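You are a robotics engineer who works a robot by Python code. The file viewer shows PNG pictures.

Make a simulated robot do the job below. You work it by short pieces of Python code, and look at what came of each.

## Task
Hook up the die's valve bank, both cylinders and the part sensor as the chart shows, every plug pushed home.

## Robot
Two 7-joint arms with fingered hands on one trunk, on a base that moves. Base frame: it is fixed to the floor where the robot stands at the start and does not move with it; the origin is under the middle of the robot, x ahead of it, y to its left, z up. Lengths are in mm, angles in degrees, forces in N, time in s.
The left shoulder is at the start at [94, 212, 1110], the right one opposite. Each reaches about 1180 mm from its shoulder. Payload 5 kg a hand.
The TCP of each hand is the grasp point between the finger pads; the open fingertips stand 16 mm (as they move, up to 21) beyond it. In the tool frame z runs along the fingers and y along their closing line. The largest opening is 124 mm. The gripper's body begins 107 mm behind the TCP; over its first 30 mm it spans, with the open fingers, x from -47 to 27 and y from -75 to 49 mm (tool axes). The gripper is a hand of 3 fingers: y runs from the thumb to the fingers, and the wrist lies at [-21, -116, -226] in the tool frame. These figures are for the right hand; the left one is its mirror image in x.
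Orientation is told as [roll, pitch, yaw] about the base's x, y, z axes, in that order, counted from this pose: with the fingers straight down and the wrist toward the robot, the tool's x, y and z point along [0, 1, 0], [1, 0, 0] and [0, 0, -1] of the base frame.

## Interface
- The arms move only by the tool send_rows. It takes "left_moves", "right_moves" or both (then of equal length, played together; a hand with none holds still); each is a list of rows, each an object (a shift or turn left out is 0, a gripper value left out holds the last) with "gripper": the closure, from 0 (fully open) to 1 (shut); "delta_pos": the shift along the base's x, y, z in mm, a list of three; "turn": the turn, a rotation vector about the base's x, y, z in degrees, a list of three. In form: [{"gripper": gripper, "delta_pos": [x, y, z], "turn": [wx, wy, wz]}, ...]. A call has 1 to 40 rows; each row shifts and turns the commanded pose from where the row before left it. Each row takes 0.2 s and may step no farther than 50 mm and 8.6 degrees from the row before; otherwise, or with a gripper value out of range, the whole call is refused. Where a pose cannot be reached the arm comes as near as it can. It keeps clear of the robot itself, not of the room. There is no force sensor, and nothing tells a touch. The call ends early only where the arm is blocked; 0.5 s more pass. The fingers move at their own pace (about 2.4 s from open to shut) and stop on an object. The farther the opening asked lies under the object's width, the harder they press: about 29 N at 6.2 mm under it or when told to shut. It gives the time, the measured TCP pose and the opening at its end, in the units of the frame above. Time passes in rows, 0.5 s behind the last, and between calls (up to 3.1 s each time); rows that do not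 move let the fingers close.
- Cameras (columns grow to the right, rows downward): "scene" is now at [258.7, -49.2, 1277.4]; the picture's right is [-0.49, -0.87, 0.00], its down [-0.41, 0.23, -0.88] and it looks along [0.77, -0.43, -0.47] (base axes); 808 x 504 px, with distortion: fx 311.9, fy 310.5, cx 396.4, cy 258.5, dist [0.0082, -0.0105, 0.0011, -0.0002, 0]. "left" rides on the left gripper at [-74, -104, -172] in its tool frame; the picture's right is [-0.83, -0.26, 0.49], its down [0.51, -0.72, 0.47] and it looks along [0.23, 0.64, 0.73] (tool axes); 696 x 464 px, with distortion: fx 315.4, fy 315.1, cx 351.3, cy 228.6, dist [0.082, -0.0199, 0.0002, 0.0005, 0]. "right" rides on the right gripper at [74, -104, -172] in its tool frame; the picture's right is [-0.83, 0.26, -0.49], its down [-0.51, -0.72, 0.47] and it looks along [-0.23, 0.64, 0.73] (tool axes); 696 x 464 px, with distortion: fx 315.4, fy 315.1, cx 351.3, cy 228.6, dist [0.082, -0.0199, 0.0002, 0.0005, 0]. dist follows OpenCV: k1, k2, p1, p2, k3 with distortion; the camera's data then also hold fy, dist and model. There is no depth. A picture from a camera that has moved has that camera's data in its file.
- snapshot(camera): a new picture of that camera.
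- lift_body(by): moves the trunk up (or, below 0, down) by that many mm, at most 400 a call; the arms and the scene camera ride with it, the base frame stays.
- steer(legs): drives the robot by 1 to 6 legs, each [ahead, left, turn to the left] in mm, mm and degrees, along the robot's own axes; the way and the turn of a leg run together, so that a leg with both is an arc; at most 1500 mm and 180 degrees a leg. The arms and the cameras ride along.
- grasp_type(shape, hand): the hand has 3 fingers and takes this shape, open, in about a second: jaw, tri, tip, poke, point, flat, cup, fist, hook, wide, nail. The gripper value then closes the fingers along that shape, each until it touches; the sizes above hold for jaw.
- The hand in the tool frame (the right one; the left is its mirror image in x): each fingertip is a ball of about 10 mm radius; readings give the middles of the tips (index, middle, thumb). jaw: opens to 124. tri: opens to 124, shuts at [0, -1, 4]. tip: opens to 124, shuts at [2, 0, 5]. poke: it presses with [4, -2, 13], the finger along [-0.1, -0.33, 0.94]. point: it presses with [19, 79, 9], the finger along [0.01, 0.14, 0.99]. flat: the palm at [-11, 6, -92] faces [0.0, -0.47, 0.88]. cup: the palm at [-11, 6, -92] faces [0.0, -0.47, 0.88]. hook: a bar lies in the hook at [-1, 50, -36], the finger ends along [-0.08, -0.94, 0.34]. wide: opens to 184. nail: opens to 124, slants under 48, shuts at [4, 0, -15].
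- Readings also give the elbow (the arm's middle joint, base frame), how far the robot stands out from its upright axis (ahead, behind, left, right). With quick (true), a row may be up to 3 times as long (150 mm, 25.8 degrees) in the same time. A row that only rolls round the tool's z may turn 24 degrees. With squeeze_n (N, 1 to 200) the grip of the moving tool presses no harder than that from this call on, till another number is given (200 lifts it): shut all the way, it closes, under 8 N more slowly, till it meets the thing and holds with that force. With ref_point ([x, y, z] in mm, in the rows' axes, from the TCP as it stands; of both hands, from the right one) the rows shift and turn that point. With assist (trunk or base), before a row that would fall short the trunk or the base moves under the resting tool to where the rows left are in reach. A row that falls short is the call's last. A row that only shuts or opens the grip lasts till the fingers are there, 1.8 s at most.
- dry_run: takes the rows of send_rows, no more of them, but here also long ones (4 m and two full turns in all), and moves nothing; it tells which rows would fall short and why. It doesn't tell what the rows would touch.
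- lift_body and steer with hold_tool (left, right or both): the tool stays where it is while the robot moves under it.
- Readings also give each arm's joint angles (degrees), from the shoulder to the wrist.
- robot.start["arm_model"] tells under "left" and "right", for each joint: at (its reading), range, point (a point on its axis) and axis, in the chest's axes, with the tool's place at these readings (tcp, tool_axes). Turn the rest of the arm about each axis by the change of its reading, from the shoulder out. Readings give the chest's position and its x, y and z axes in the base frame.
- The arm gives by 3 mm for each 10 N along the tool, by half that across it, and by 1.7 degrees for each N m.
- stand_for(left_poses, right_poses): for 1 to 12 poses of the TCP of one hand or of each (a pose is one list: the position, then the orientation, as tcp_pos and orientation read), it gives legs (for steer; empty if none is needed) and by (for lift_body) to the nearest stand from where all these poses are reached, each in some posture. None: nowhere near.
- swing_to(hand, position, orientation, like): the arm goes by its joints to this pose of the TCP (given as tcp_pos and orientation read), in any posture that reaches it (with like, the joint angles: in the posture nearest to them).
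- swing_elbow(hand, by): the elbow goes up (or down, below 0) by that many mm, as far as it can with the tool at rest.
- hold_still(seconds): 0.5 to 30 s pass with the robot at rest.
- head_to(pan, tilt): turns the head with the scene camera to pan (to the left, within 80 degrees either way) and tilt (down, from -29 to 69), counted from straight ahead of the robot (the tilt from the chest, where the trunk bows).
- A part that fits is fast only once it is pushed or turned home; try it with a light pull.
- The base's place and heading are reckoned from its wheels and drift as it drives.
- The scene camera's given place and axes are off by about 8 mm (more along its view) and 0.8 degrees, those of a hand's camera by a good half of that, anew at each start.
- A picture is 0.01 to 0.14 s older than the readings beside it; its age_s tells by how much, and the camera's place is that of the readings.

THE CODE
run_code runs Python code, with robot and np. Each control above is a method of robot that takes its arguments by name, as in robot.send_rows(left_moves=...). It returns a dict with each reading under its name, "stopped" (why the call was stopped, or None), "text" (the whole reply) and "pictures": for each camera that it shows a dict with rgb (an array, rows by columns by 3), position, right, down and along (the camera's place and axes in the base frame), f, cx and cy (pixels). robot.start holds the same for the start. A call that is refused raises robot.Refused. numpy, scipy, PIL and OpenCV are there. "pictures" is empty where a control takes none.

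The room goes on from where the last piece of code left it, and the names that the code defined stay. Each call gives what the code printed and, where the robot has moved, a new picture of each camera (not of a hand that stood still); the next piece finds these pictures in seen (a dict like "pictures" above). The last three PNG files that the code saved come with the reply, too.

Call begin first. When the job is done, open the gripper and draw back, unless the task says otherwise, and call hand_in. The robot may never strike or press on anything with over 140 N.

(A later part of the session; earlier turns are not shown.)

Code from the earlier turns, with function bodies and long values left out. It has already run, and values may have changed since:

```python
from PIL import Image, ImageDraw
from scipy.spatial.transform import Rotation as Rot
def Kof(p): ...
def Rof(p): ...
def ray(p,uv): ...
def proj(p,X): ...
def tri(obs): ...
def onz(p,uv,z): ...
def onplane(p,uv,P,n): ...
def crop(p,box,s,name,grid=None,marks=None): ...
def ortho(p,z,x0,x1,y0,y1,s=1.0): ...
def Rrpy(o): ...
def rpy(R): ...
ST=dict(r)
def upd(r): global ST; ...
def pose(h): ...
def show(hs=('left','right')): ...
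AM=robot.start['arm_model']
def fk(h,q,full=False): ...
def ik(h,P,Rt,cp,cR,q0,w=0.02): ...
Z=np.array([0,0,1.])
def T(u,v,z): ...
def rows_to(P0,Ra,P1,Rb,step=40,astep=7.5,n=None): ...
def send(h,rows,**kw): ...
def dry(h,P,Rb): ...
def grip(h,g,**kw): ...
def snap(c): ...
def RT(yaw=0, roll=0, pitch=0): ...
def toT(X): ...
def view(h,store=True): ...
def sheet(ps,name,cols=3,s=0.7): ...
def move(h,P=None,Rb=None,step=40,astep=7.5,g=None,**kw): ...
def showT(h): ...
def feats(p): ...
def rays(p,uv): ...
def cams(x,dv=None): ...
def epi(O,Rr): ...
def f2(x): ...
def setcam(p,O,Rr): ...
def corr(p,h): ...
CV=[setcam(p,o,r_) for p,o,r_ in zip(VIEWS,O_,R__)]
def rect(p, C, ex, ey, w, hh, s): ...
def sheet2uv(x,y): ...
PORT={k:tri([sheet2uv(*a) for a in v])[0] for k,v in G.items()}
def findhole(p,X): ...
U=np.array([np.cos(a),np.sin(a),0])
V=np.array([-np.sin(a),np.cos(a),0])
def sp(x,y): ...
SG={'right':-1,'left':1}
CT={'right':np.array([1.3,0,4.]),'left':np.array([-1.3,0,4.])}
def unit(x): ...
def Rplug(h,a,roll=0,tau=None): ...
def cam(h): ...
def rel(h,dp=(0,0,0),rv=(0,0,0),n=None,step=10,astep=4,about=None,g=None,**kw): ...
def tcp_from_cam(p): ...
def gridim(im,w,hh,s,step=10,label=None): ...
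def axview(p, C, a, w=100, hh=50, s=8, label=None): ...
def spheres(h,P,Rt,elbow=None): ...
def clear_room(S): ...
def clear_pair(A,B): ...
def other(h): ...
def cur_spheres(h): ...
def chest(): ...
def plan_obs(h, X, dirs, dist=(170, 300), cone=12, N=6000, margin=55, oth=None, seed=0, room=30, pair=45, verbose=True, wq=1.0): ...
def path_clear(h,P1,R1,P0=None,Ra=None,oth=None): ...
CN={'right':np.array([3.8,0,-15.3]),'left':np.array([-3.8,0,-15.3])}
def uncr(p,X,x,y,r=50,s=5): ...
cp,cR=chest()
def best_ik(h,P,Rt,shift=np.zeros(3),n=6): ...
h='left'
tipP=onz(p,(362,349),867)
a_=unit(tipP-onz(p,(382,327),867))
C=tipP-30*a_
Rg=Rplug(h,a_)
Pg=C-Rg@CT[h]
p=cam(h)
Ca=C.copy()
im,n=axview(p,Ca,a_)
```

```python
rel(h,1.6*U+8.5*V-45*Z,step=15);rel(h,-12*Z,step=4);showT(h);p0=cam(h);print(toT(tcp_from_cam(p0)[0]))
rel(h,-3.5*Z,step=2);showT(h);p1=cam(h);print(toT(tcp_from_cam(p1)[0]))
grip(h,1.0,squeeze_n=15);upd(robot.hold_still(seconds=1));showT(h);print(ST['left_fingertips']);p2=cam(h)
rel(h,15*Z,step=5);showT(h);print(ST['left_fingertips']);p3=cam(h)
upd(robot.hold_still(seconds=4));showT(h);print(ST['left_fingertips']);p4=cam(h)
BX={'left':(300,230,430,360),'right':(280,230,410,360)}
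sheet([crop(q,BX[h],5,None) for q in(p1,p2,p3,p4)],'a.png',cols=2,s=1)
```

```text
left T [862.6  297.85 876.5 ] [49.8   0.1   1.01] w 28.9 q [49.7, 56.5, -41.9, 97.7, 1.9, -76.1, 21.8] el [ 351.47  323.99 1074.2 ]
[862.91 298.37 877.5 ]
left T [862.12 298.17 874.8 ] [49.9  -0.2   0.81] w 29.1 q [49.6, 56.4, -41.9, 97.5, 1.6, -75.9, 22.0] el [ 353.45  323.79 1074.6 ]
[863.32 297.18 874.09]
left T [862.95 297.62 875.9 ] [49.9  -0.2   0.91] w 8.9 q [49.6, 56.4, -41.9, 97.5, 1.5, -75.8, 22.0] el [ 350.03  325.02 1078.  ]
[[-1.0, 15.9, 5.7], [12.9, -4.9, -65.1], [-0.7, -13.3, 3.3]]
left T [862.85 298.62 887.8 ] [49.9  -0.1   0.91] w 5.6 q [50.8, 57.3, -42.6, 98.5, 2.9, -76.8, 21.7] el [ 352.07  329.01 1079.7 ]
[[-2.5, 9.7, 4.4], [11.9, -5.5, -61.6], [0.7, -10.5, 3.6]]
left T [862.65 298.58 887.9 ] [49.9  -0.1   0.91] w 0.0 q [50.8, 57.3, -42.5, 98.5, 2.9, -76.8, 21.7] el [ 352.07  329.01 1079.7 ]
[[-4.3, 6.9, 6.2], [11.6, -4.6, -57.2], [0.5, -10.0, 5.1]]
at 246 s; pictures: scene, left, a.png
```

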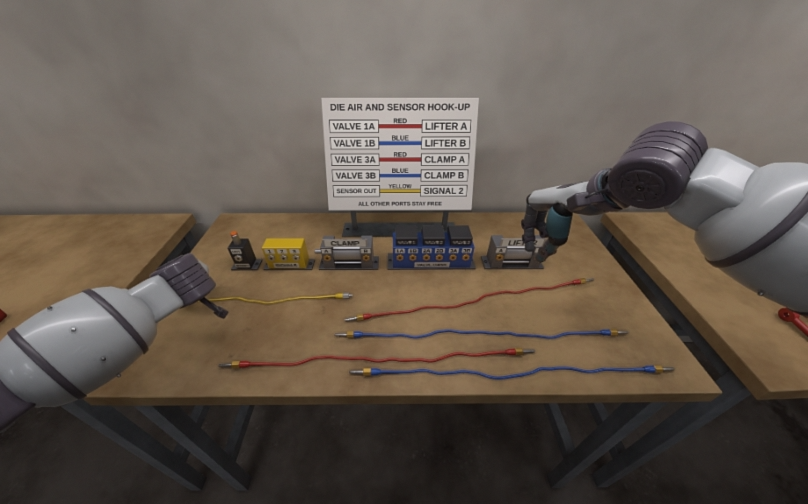

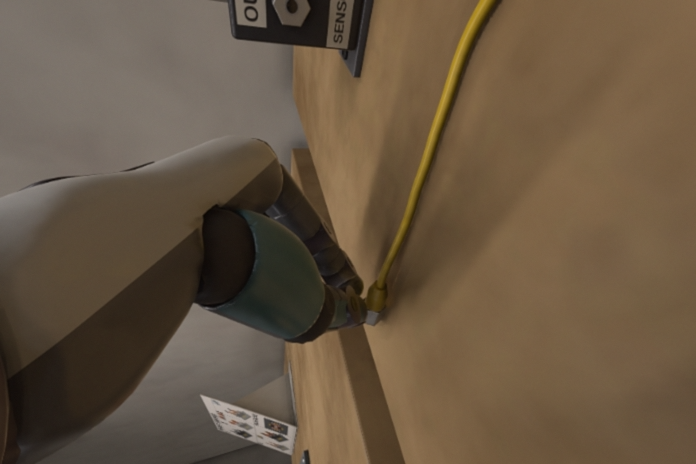

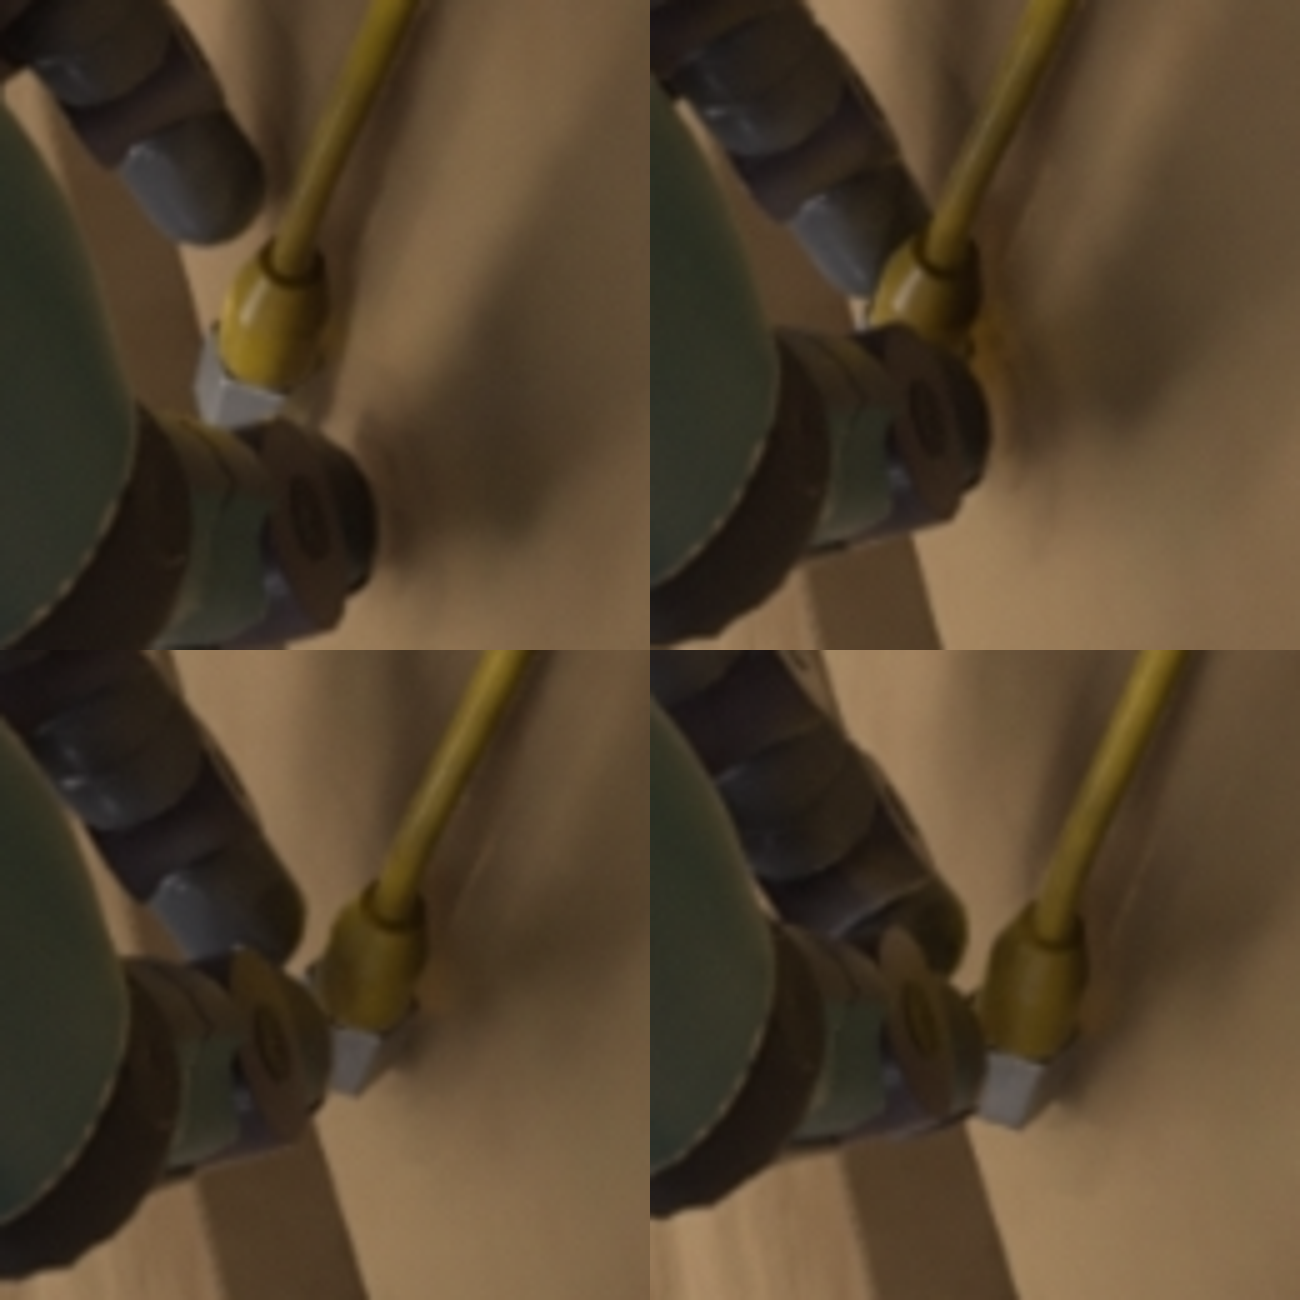

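```python
grip(h,0.74,squeeze_n=200);rel(h,100*Z,step=25);move(h,T(800,150,1060),RT(0));showT(h)
def Rplug(h,a,roll=0,tau=0,side=-1):
    # side=+1: the plug points to the index side; -1: to the middle finger's side
    a=unit(a);t=np.radians(tau);up=unit(Z-a*(a@Z))
    z=-up*np.cos(t)+a*np.sin(t);x=-side*SG[h]*(a*np.cos(t)+up*np.sin(t))
    return Rot.from_rotvec(a*np.radians(roll)).as_matrix()@np.array([x,np.cross(z,x),z]).T
cp,cR=chest()
for h_,k in [('left','SO'),('left','S2'),('left','CA'),('left','CB'),('left','1A'),('right','CB'),('right','1A'),('right','3A'),('right','LA'),('right','LB')]:
    for roll in (0,30):
        rl=roll*(-1 if h_=='left' else 1)
        Rt=Rplug(h_,U,tau=10,side=1,roll=rl);P=PORT[k]-10*U-Rt@CN[h_]
        rg=np.array(AM[h_]['range']);out=None
        for q0 in ([70,30,-50,100,-20,-90,140],[90,40,-90,100,20,-90,150],[50,30,-20,90,-60,-90,130]):
            q,e=ik(h_,P,Rt,cp,cR,np.array(q0,float));lim=np.minimum(q-rg[:,0],rg[:,1]-q).min();el=cR@fk(h_,q,True)[2][3]+cp
            if out is None or lim-10*e>out[0]:out=(lim-10*e,q.round(),round(e,1),toT(el).round())
        print(h_,k,rl,'wrist',toT(spheres(h_,P,Rt)[12,:3]).round(),out[1:])
```

```text
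left T [ 800.79  148.55 1060.5 ] [-0.    0.2  -0.09] w 33.2 q [47.6, 64.5, -16.7, 115.0, 55.3, -79.2, 30.7] el [ 318.08  366.74 1134.8 ]
left SO 0 wrist [ 907.   49. 1112.] (array([ 91.,  46., -84.,  78.,  43., -94., 129.]), np.float64(0.0), array([ 525.,  256., 1198.]))
left SO -30 wrist [ 907.  166. 1143.] (array([ 85.,  52., -71.,  74.,  66., -81., 118.]), np.float64(0.0), array([ 484.,  292., 1186.]))
left S2 0 wrist [ 906.  -77. 1113.] (array([  91.,   37.,  -84.,   80.,   43., -102.,  136.]), np.float64(0.0), array([ 565.,  198., 1182.]))
left S2 -30 wrist [ 906.   40. 1143.] (array([ 86.,  45., -72.,  80.,  63., -85., 129.]), np.float64(0.0), array([ 518.,  253., 1172.]))
left CA 0 wrist [ 906. -198. 1113.] (array([  90.,   27.,  -83.,   77.,   43., -107.,  141.]), np.float64(0.0), array([ 602.,  121., 1166.]))
left CA -30 wrist [ 906.  -80. 1144.] (array([ 86.,  36., -72.,  81.,  60., -89., 138.]), np.float64(0.0), array([ 558.,  194., 1155.]))
left CB 0 wrist [ 906. -305. 1113.] (array([  90.,   16.,  -82.,   71.,   42., -111.,  144.]), np.float64(0.0), array([ 625.,   35., 1155.]))
left CB -30 wrist [ 906. -188. 1144.] (array([ 86.,  27., -72.,  79.,  57., -92., 144.]), np.float64(0.0), array([ 591.,  123., 1140.]))
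left 1A 0 wrist [ 906. -399. 1113.] (array([  90.,    6.,  -81.,   62.,   40., -112.,  145.]), np.float64(0.0), array([ 634.,  -52., 1152.]))
left 1A -30 wrist [ 906. -282. 1144.] (array([ 86.,  18., -72.,  74.,  54., -94., 148.]), np.float64(0.0), array([ 613.,   50., 1131.]))
right CB 0 wrist [ 906.  -73. 1113.] (array([  90.,   -5.,  -81.,   52.,   39., -111.,  144.]), np.float64(0.0), array([ 626., -414., 1156.]))
right CB 30 wrist [ 906. -191. 1144.] (array([ 86.,   9., -71.,  68.,  52., -95., 148.]), np.float64(0.0), array([ 619., -527., 1129.]))
right 1A 0 wrist [ 906. -167. 1113.] (array([  90.,    7.,  -82.,   64.,   41., -112.,  144.]), np.float64(0.0), array([ 629., -511., 1152.]))
right 1A 30 wrist [ 906. -284. 1144.] (array([ 86.,  19., -72.,  75.,  55., -94., 146.]), np.float64(0.0), array([ 604., -608., 1133.]))
right 3A 0 wrist [ 906. -315. 1113.] (array([  90.,   23.,  -83.,   75.,   42., -108.,  141.]), np.float64(0.0), array([ 606., -637., 1162.]))
right 3A 30 wrist [ 906. -432. 1144.] (array([ 86.,  32., -72.,  80.,  59., -90., 139.]), np.float64(0.0), array([ 564., -714., 1149.]))
right LA 0 wrist [ 907. -445. 1113.] (array([  91.,   34.,  -84.,   79.,   43., -102.,  136.]), np.float64(0.0), array([ 569., -725., 1178.]))
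right LA 30 wrist [ 907. -562. 1143.] (array([ 86.,  42., -72.,  80.,  62., -86., 130.]), np.float64(0.0), array([ 523., -782., 1167.]))
right LB 0 wrist [ 906. -553. 1113.] (array([ 91.,  42., -84.,  78.,  43., -96., 130.]), np.float64(0.0), array([ 534., -780., 1193.]))
right LB 30 wrist [ 906. -670. 1144.] (array([ 86.,  48., -71.,  76.,  65., -82., 121.]), np.float64(0.0), array([ 491., -821., 1180.]))
at 252 s; pictures: scene, left
```

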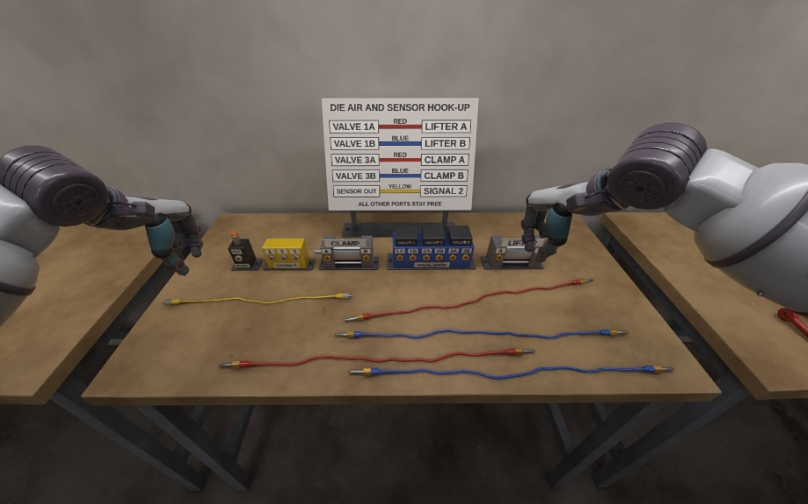

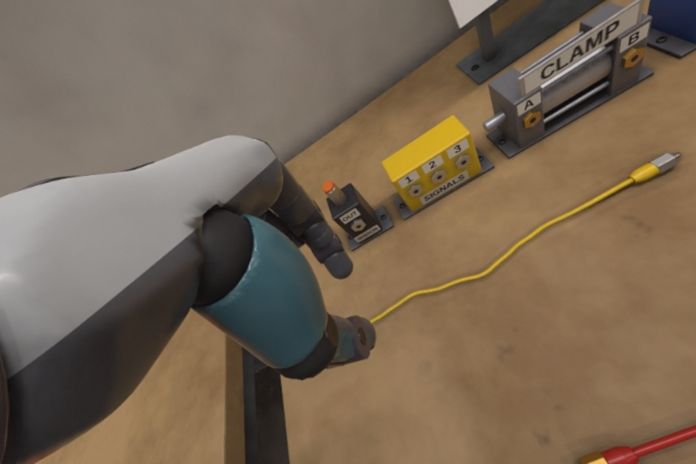

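```python
h='left';upd(robot.grasp_type(shape='nail',hand=h));grip(h,0.76)
a_=unit(T(0.02,-1,0));Ca=T(876,-140,866.7)
Rg=Rplug(h,a_,side=1);Pg=Ca+4.8*Z-Rg@CN[h]
print(path_clear(h,Pg+60*Z,Rg))
move(h,Pg+120*Z-30*U,Rg);move(h,Pg+40*Z,Rg,step=20);showT(h)
p=cam(h);im,n=axview(p,Ca,a_);Image.fromarray(im).save('a.png');print(toT(tcp_from_cam(p)[0]),toT(Pg+40*Z))
```

```text
(38, 285)
left T [ 874.79 -136.99  896.  ] [0.1  0.   1.01] w 30.1 q [56.7, 32.9, -41.9, 106.1, 23.2, -84.0, 45.3] el [455.65 176.75 993.9 ]
[ 875.36 -136.44  895.84] [ 875.92 -136.2   896.2 ]
at 259 s; pictures: scene, left, a.png
```

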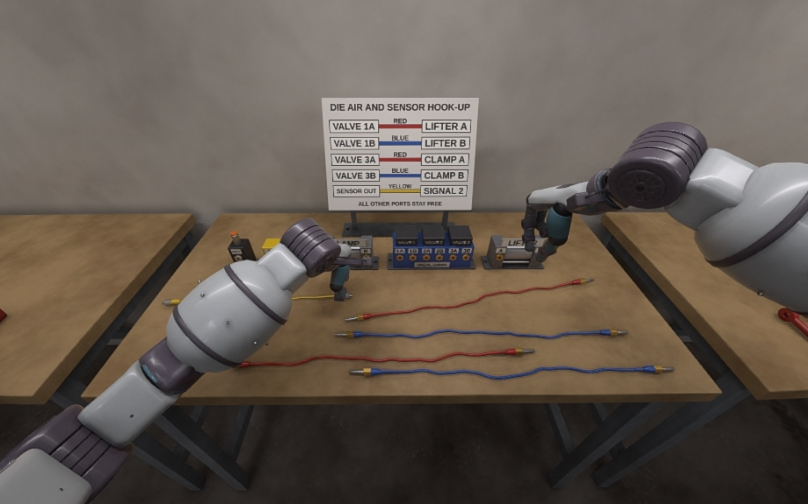

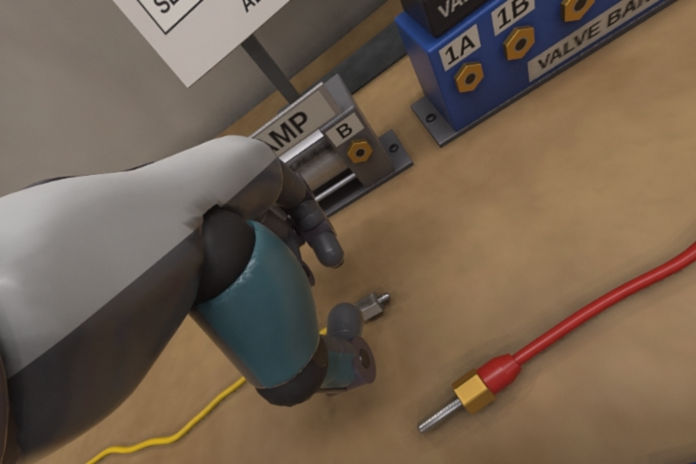

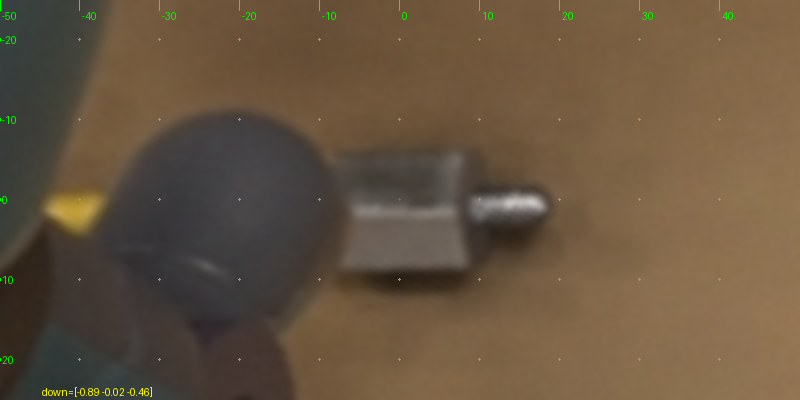

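```python
upd(robot.swing_elbow(hand=h,by=90));showT(h)
rel(h,-30*Z,step=10);rel(h,-11.5*Z,step=4);showT(h);ps=[cam(h)]
grip(h,1.0,squeeze_n=5);upd(robot.hold_still(seconds=0.5));showT(h);print(ST['left_fingertips']);ps.append(cam(h))
rel(h,16*Z,step=8);showT(h);print(ST['left_fingertips']);ps.append(cam(h))
for i in range(3):
    upd(robot.hold_still(seconds=3));print(ST['left_gripper_width'],ST['left_fingertips']);ps.append(cam(h))
BX={'left':(290,225,400,335),'right':(300,225,410,335)}
sheet([crop(q,BX[h],4.5,None) for q in ps],'a.png',cols=3,s=1)
```

```text
left T [ 874.69 -136.5   895.6 ] [ 0.2  -0.1   1.11] w 30.2 q [70.7, 41.7, -62.3, 106.2, 31.1, -77.0, 59.1] el [ 490.99  231.28 1082.8 ]
left T [ 876.22 -137.01  855.1 ] [ 0.   -0.2   1.11] w 30.3 q [68.5, 41.0, -63.6, 103.8, 28.5, -73.6, 59.9] el [ 482.16  228.55 1071.7 ]
left T [ 875.14 -137.23  855.3 ] [-0.   -0.1   1.11] w 10.8 q [68.4, 41.0, -63.6, 103.8, 28.5, -73.6, 59.9] el [ 482.16  228.55 1071.7 ]
[[-5.4, 13.9, -15.2], [12.7, -4.4, -68.4], [-3.4, -18.5, -16.9]]
left T [ 876.52 -137.46  869.7 ] [-0.   -0.1   1.11] w 10.6 q [69.1, 41.2, -62.9, 104.7, 29.5, -74.9, 59.4] el [ 482.58  227.   1073.6 ]
[[-5.4, 13.9, -15.2], [12.7, -4.4, -68.4], [-3.4, -18.5, -16.9]]
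10.6 [[-5.4, 13.9, -15.2], [13.1, -2.6, -68.4], [-4.3, -17.9, -17.2]]
10.5 [[-5.4, 13.9, -15.2], [13.1, -2.6, -68.4], [-3.3, -17.8, -16.9]]
10.5 [[-5.4, 13.9, -15.2], [13.1, -2.6, -68.4], [-3.3, -17.8, -16.9]]
at 274 s; pictures: scene, left, a.png
```

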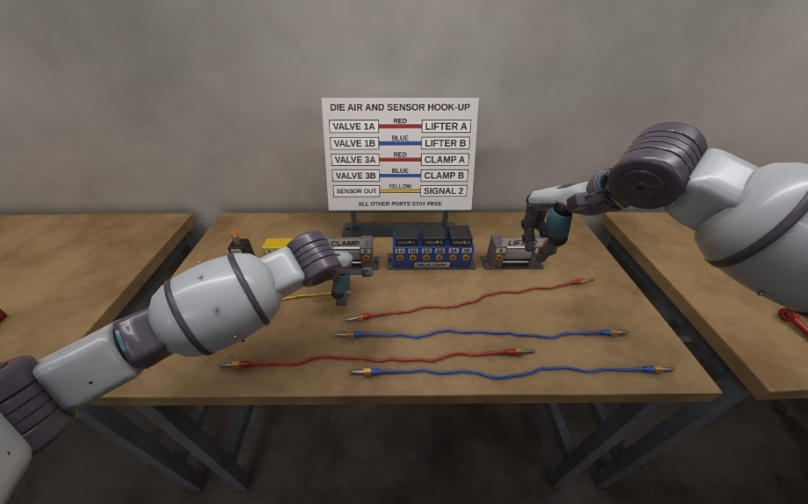

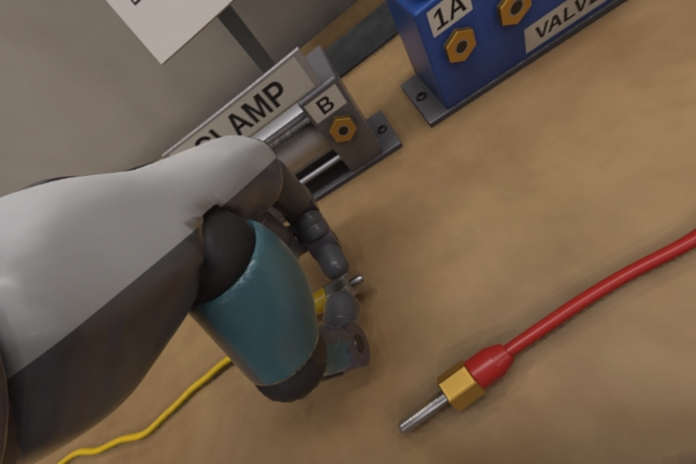

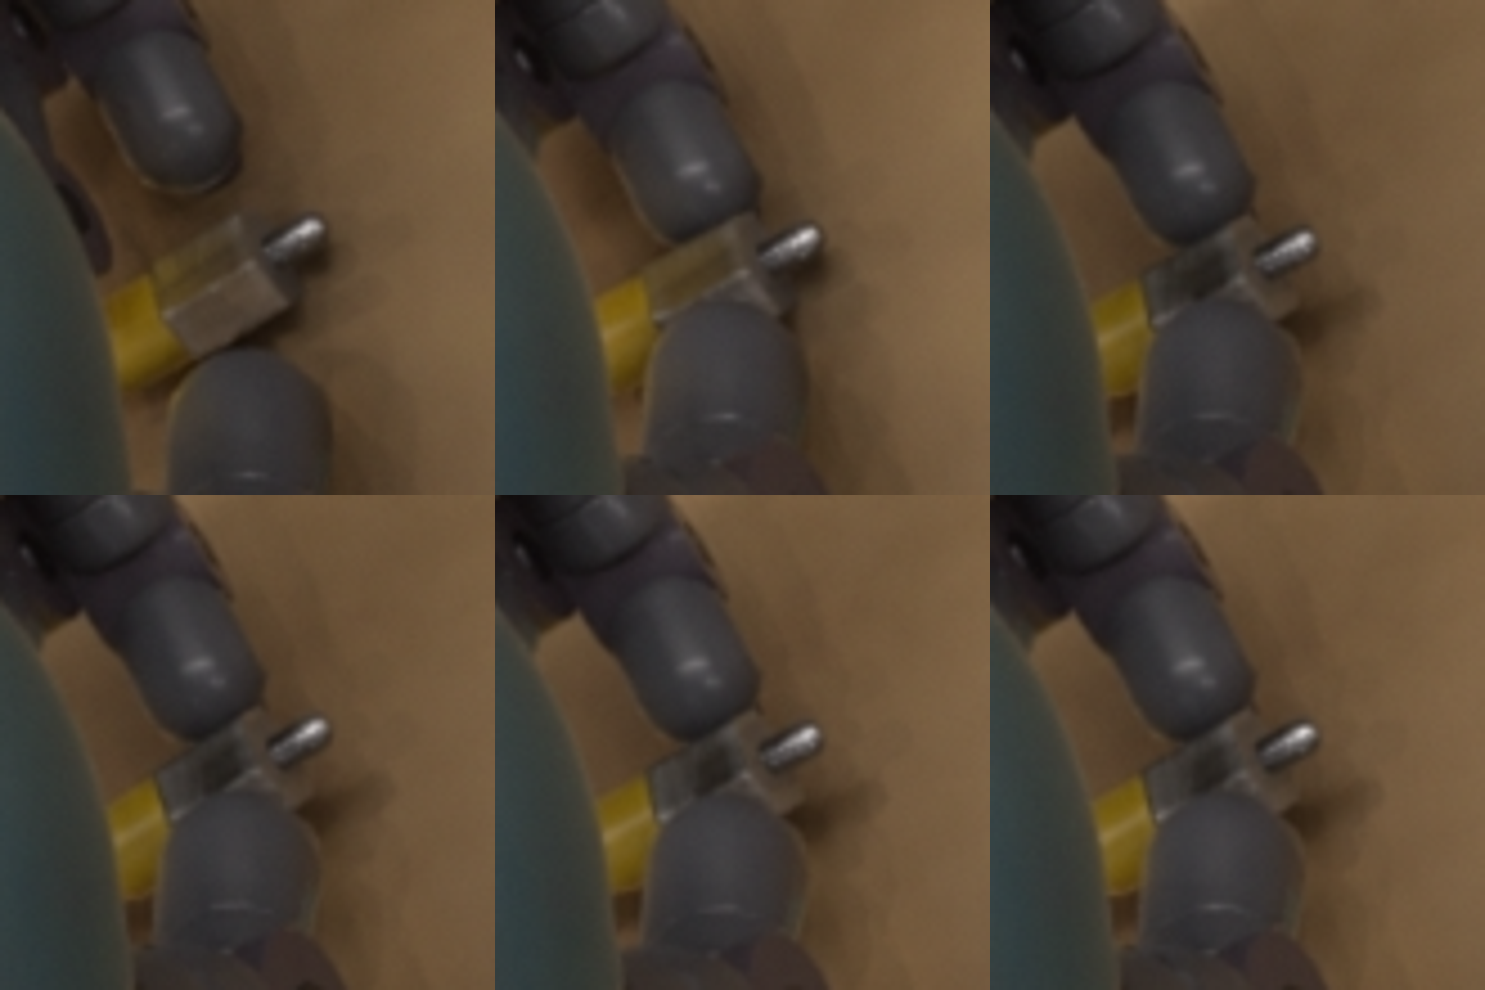

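```python
ps=[ps[-1]]
for sq in (10,16):
    rel(h,g=1.0,n=3,squeeze_n=sq);print(sq,ST['left_gripper_width'],ST['left_fingertips'])
    upd(robot.hold_still(seconds=2));print(ST['left_gripper_width'],ST['left_fingertips']);ps.append(cam(h))
    if ST['left_gripper_width']<8.5:break
sheet([crop(q,BX[h],4.5,None) for q in ps],'a.png',cols=3,s=1)
```

```text
10 10.4 [[-5.4, 13.9, -15.2], [12.8, -4.2, -66.0], [-3.3, -17.8, -16.9]]
10.4 [[-5.4, 13.9, -15.2], [13.6, -3.9, -64.4], [-3.3, -17.8, -16.9]]
16 8.9 [[-4.7, 14.0, -13.9], [12.9, -4.3, -62.8], [-2.2, -17.8, -16.0]]
5.7 [[-7.4, 12.3, -13.0], [12.5, -3.0, -69.1], [-3.1, -16.6, -15.8]]
at 279 s; pictures: scene, left, a.png
```

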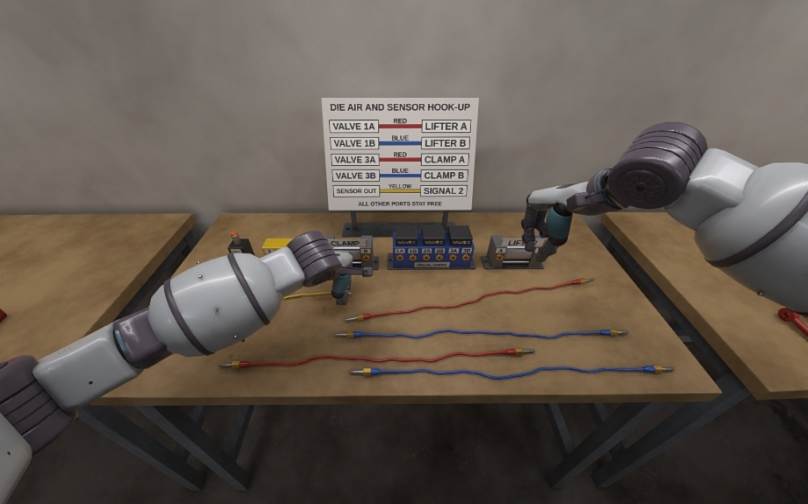

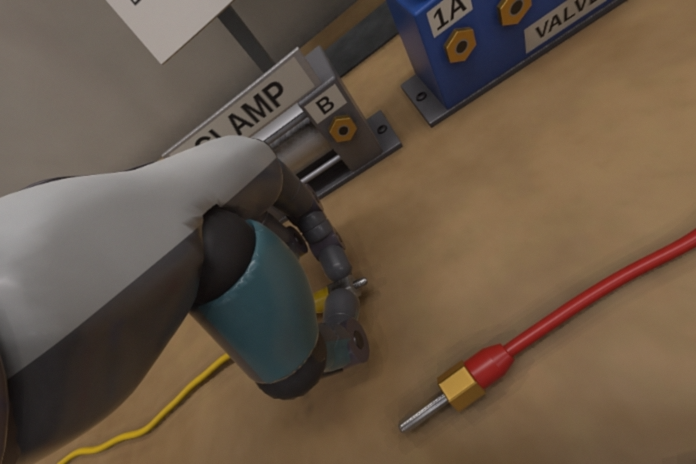

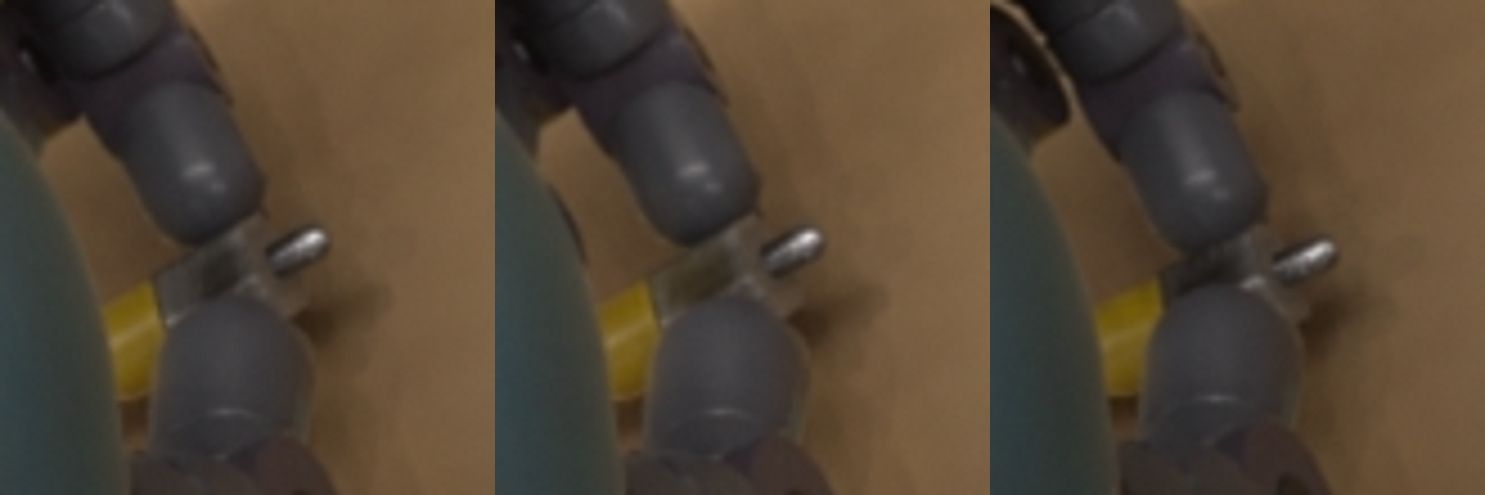

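```python
rel(h,g=1.0,n=1,squeeze_n=8);rel(h,-11*Z,step=4);grip(h,0.76);upd(robot.hold_still(seconds=0.5))
p=cam(h);im,n=axview(p,Ca,a_);Image.fromarray(im).save('a.png');showT(h);print(toT(tcp_from_cam(p)[0]),toT(Pg))
```

```text
left T [ 876.02 -136.03  859.2 ] [ 0.1  -0.1   1.11] w 30.1 q [68.4, 41.1, -63.1, 104.1, 28.8, -74.0, 59.5] el [ 479.71  229.06 1069.1 ]
[ 877.14 -136.43  858.99] [ 875.92 -136.2   856.2 ]
at 283 s; pictures: scene, left, a.png
```

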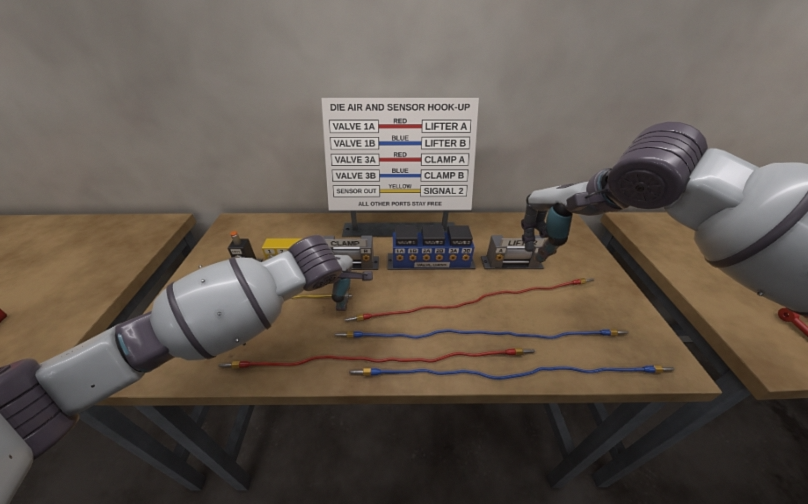

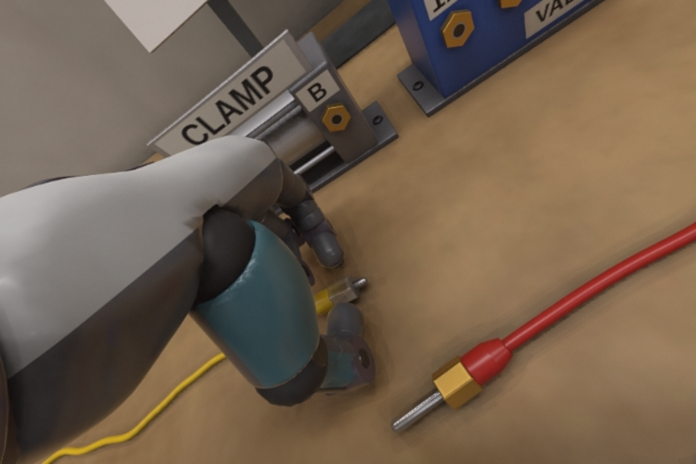

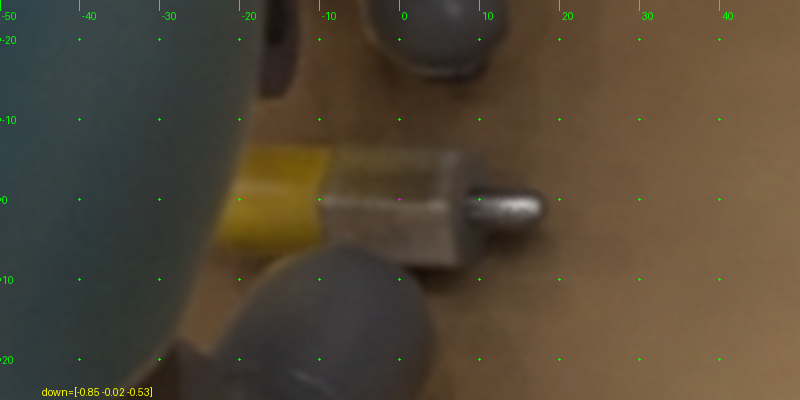

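```python
rel(h,2.5*V-1*U);rel(h,-4.5*Z,step=3)
grip(h,1.0,squeeze_n=5);upd(robot.hold_still(seconds=0.5));showT(h);ps=[cam(h)]
rel(h,16*Z,step=8);rel(h,34*Z,step=10,g=1.0,squeeze_n=8);showT(h);ps.append(cam(h))
PT={'left':np.array([-4.2,-1.5,-10.3]),'right':np.array([4.2,-1.5,-10.3])}   # plug axis at the pinch, tool frame
Ri=Rplug(h,U,side=1,roll=-25);Pi=PORT['S2']-(20+35)*U-Ri@PT[h]
print(path_clear(h,Pi+20*Z,Ri),dry(h,Pi+20*Z,Ri))
sheet([crop(q,BX[h],4.5,None) for q in ps],'a.png',cols=2,s=1)
```

```text
left T [ 875.27 -134.85  856.5 ] [ 0.   -0.2   1.11] w 9.8 q [68.0, 41.1, -63.1, 104.0, 28.5, -73.7, 59.5] el [ 478.34  227.76 1068.9 ]
left T [ 875.17 -134.87  905.2 ] [ 0.   -0.2   1.11] w 7.1 q [71.1, 42.0, -61.8, 106.8, 31.9, -77.7, 58.9] el [ 489.    234.04 1088.  ]
(22, 294) every row is in reach
left fingertips at the last pose, as now bent (base frame): [[916.0, -134.0, 927.0], [900.0, -120.0, 985.0], [908.0, -159.0, 941.0]]
at 289 s; pictures: scene, left, a.png
```

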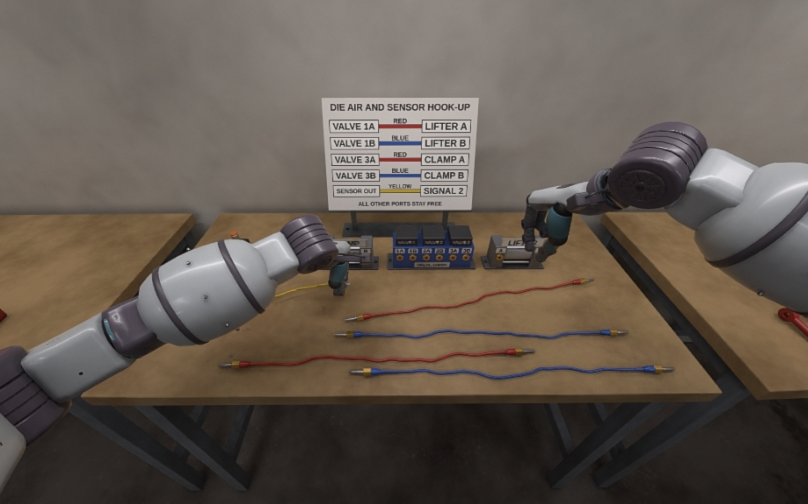

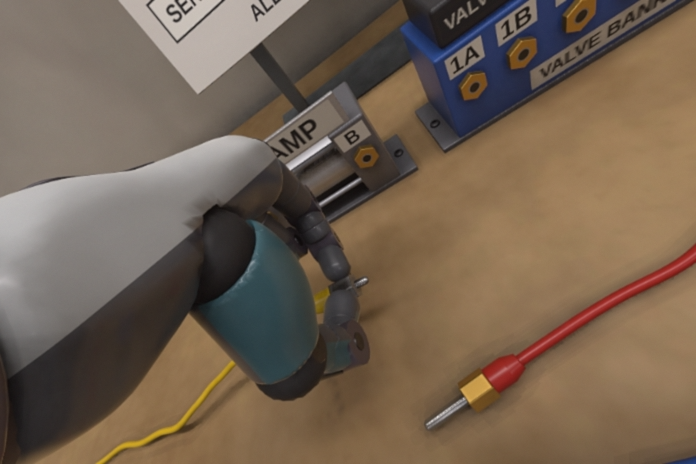

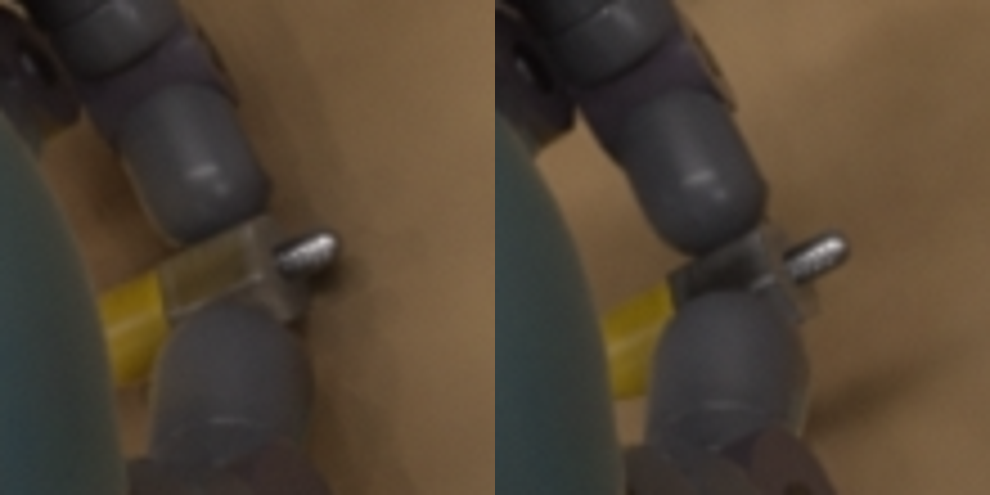

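```python
rel(h,-36*Z,step=10);ps=[cam(h)];print(ST['left_gripper_width'])
for sq in (8,16,25):
    rel(h,g=1.0,n=3,squeeze_n=sq);print(sq,ST['left_gripper_width'],ST['left_fingertips'])
    for i in range(2):
        upd(robot.hold_still(seconds=2.5));print(ST['left_gripper_width'],ST['left_fingertips'])
    ps.append(cam(h))
    if ST['left_gripper_width']<3:break
sheet([crop(q,BX[h],4.5,None) for q in ps],'a.png',cols=2,s=1)
```

```text
7.1
8 7.1 [[-5.1, 11.5, -14.0], [12.2, -3.7, -70.5], [-3.0, -17.2, -16.1]]
7.1 [[-5.1, 11.5, -14.0], [12.2, -3.7, -70.5], [-3.0, -17.2, -16.1]]
7.1 [[-5.1, 11.5, -14.0], [12.2, -3.7, -70.5], [-3.0, -17.2, -16.1]]
16 5.7 [[-6.2, 11.1, -13.9], [12.2, -3.7, -70.5], [-3.0, -17.2, -16.1]]
5.7 [[-6.2, 11.1, -13.9], [12.2, -3.7, -70.5], [-3.0, -17.2, -16.1]]
5.7 [[-6.2, 11.1, -13.9], [12.2, -3.7, -70.5], [-3.0, -17.2, -16.1]]
25 4.4 [[-6.2, 11.1, -13.9], [12.2, -3.7, -70.5], [-3.0, -17.2, -16.1]]
4.4 [[-6.2, 11.1, -13.9], [12.2, -3.7, -70.5], [-3.0, -17.2, -16.1]]
4.4 [[-7.4, 11.3, -13.6], [12.2, -3.7, -70.5], [-3.0, -17.2, -16.1]]
at 308 s; pictures: scene, left, a.png
```

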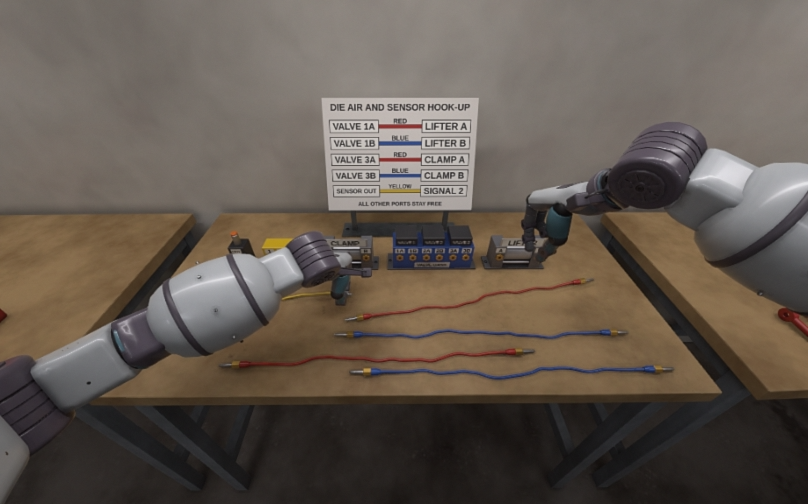

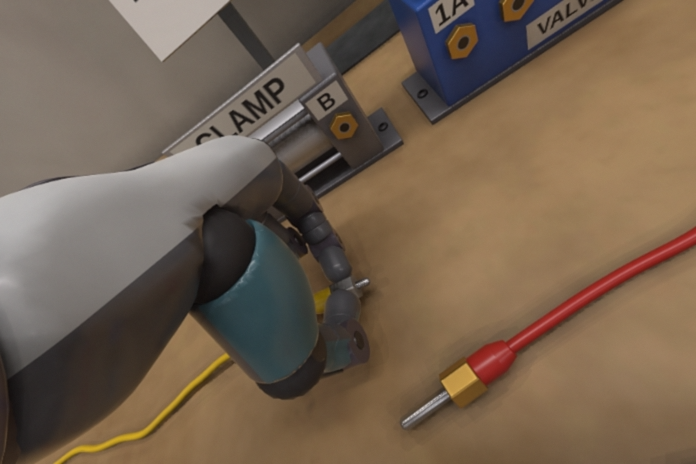

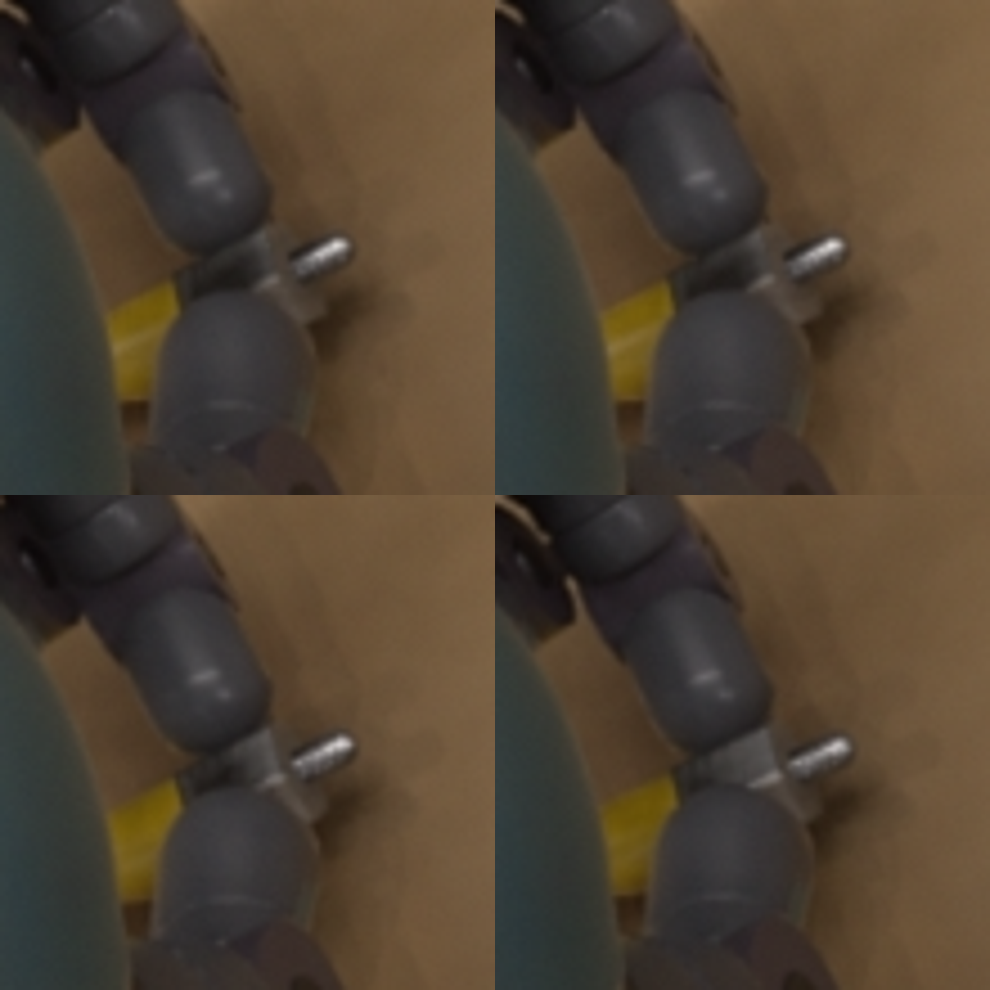

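```python
rel(h,g=1.0,n=1,squeeze_n=20)
PT={'left':np.array([-4.5,-3,-5.5]),'right':np.array([4.5,-3,-5.5])}
rel(h,50*Z,step=12)
Rm=Rplug(h,U,side=1,roll=-10)
move(h,T(880,-60,915),Rm,step=12,astep=5)
Pi=PORT['S2']-(20+25)*U-Ri@PT[h]
move(h,Pi-20*U,Ri,step=15,astep=4);move(h,Pi,Ri,step=10);showT(h)
p=cam(h)
o=plan_obs('right',PORT['S2']-15*U,T(-0.25,-0.9,0.35),dist=(170,320),cone=12,N=15000,wq=2)
print(path_clear('right',*o));print(dry('right',*o))
```

```text
left T [927.7   37.73 903.3 ] [-0.1  24.9  89.91] w 3.6 q [84.2, 44.2, -67.8, 81.1, 61.5, -97.2, 123.2] el [ 521.92  245.7  1163.5 ]
obs right [1031.49  -87.41 1027.58] [-66.05  -2.61 100.38] D 299 [-0.3  -0.87  0.39] q [ 97.  19. -93.  82.  26. -15. -17.] clear 33 51
(33, 51)
every row is in reach
right fingertips at the last pose, as now bent (base frame): [[997.0, -277.0, 1024.0], [946.0, -298.0, 1062.0], [996.0, -310.0, 1025.0]]
at 317 s; pictures: scene, left
```

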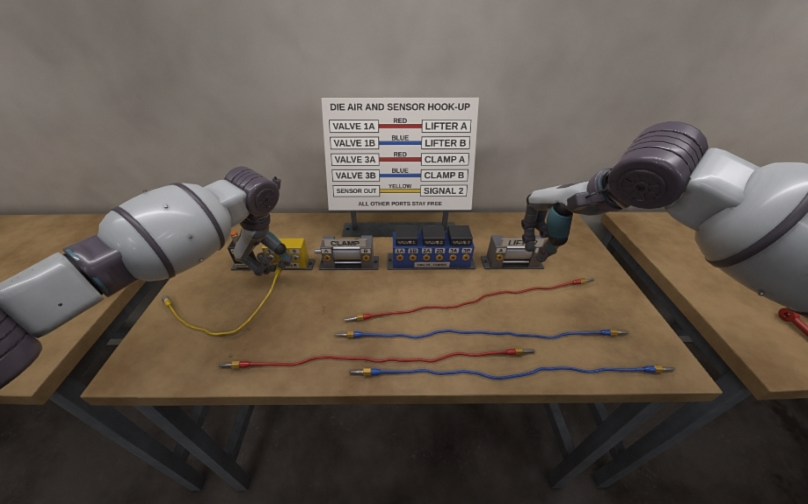

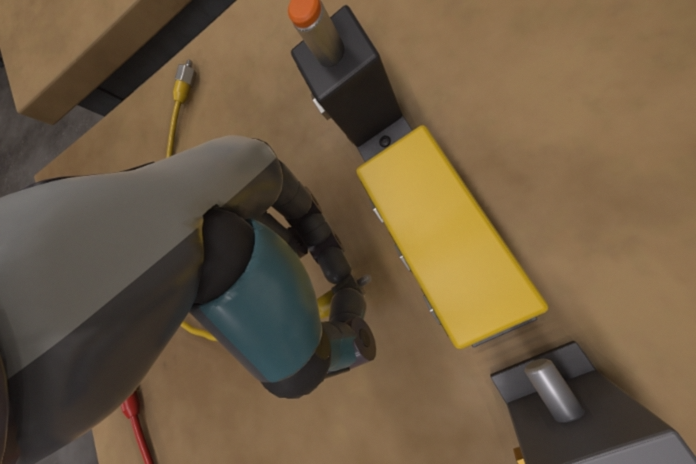

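```python
move('right',*o,step=30);showT('right');print(ST['left_gripper_width'])
pr=cam('right');pl=cam('left')
X=PORT['S2']
sheet([axview(q,X-30*U,U,w=100,hh=50,s=8)[0] for q in (pl,pr)],'a.png',cols=1,s=1)
```

```text
right T [1030.73  -86.57 1026.2 ] [-65.8   -2.2  100.21] w 11.4 q [94.4, 19.2, -88.9, 81.4, 32.0, -16.4, -26.4] el [ 622.17 -610.65 1185.5 ]
3.5
at 321 s; pictures: scene, right, a.png
```

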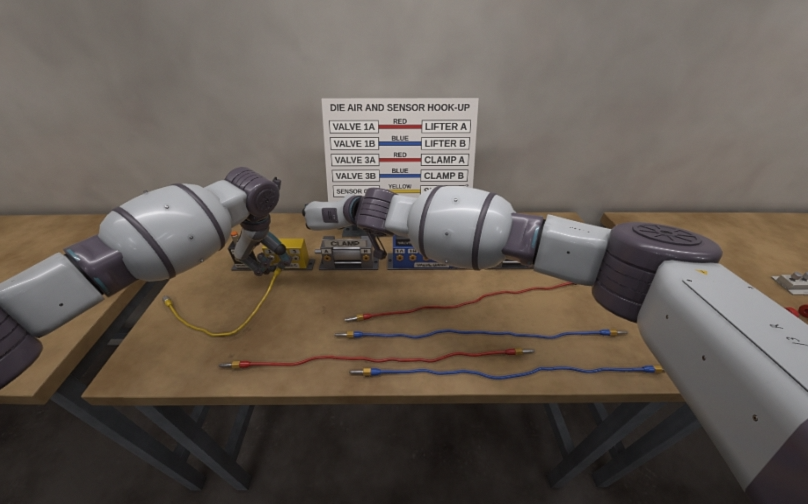

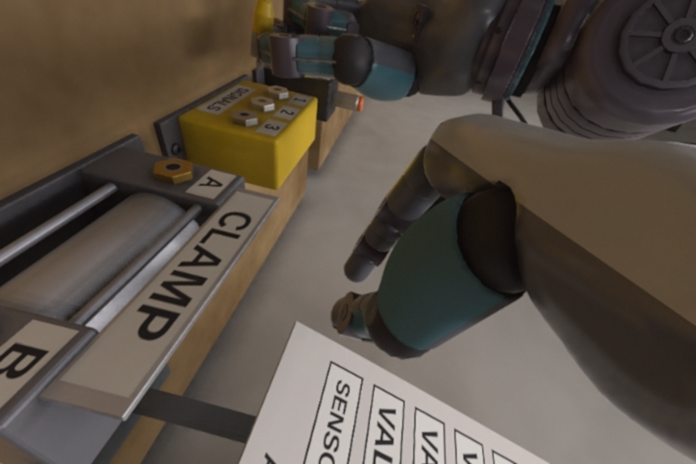

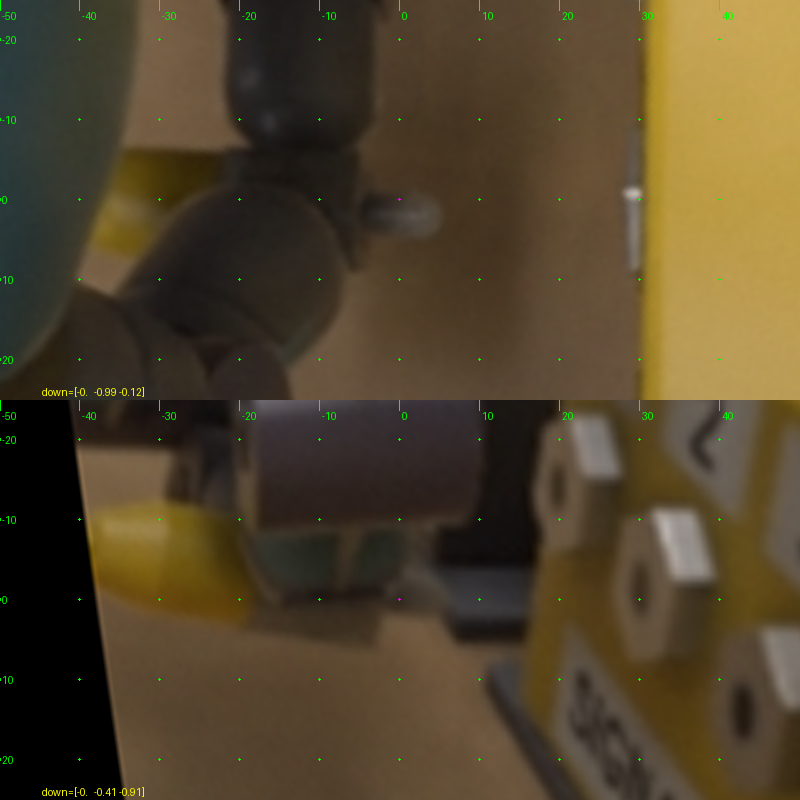

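```python
def rvec(a,b):
    a=unit(a);b=unit(b);c=np.cross(a,b);s=np.linalg.norm(c)
    return np.degrees(np.arctan2(s,a@b))*c/(s+1e-12)
rel(h,rv=rvec(T(1,-0.034,-0.115),U),about=X-27*U,astep=2);showT(h)
o=plan_obs('right',X-15*U,T(0.0,-0.87,0.5),dist=(170,330),cone=7,N=30000,wq=1.5,margin=45,room=28)
print(path_clear('right',*o));print(dry('right',*o))
```

```text
left T [929.1   38.84 902.  ] [-7.1  24.9  89.31] w 3.7 q [83.0, 46.7, -68.4, 86.1, 58.6, -92.5, 129.2] el [ 505.92  262.94 1161.6 ]
obs right [1029.87  -50.19 1044.7 ] [-66.04  14.97 129.03] D 325 [-0.03 -0.86  0.51] q [ 121.    8. -128.   69.   22.   20.   -5.] clear 38 47
(34, 47)
every row is in reach
right fingertips at the last pose, as now bent (base frame): [[996.0, -241.0, 1038.0], [956.0, -273.0, 1080.0], [1011.0, -269.0, 1048.0]]
at 322 s; pictures: scene, left
```

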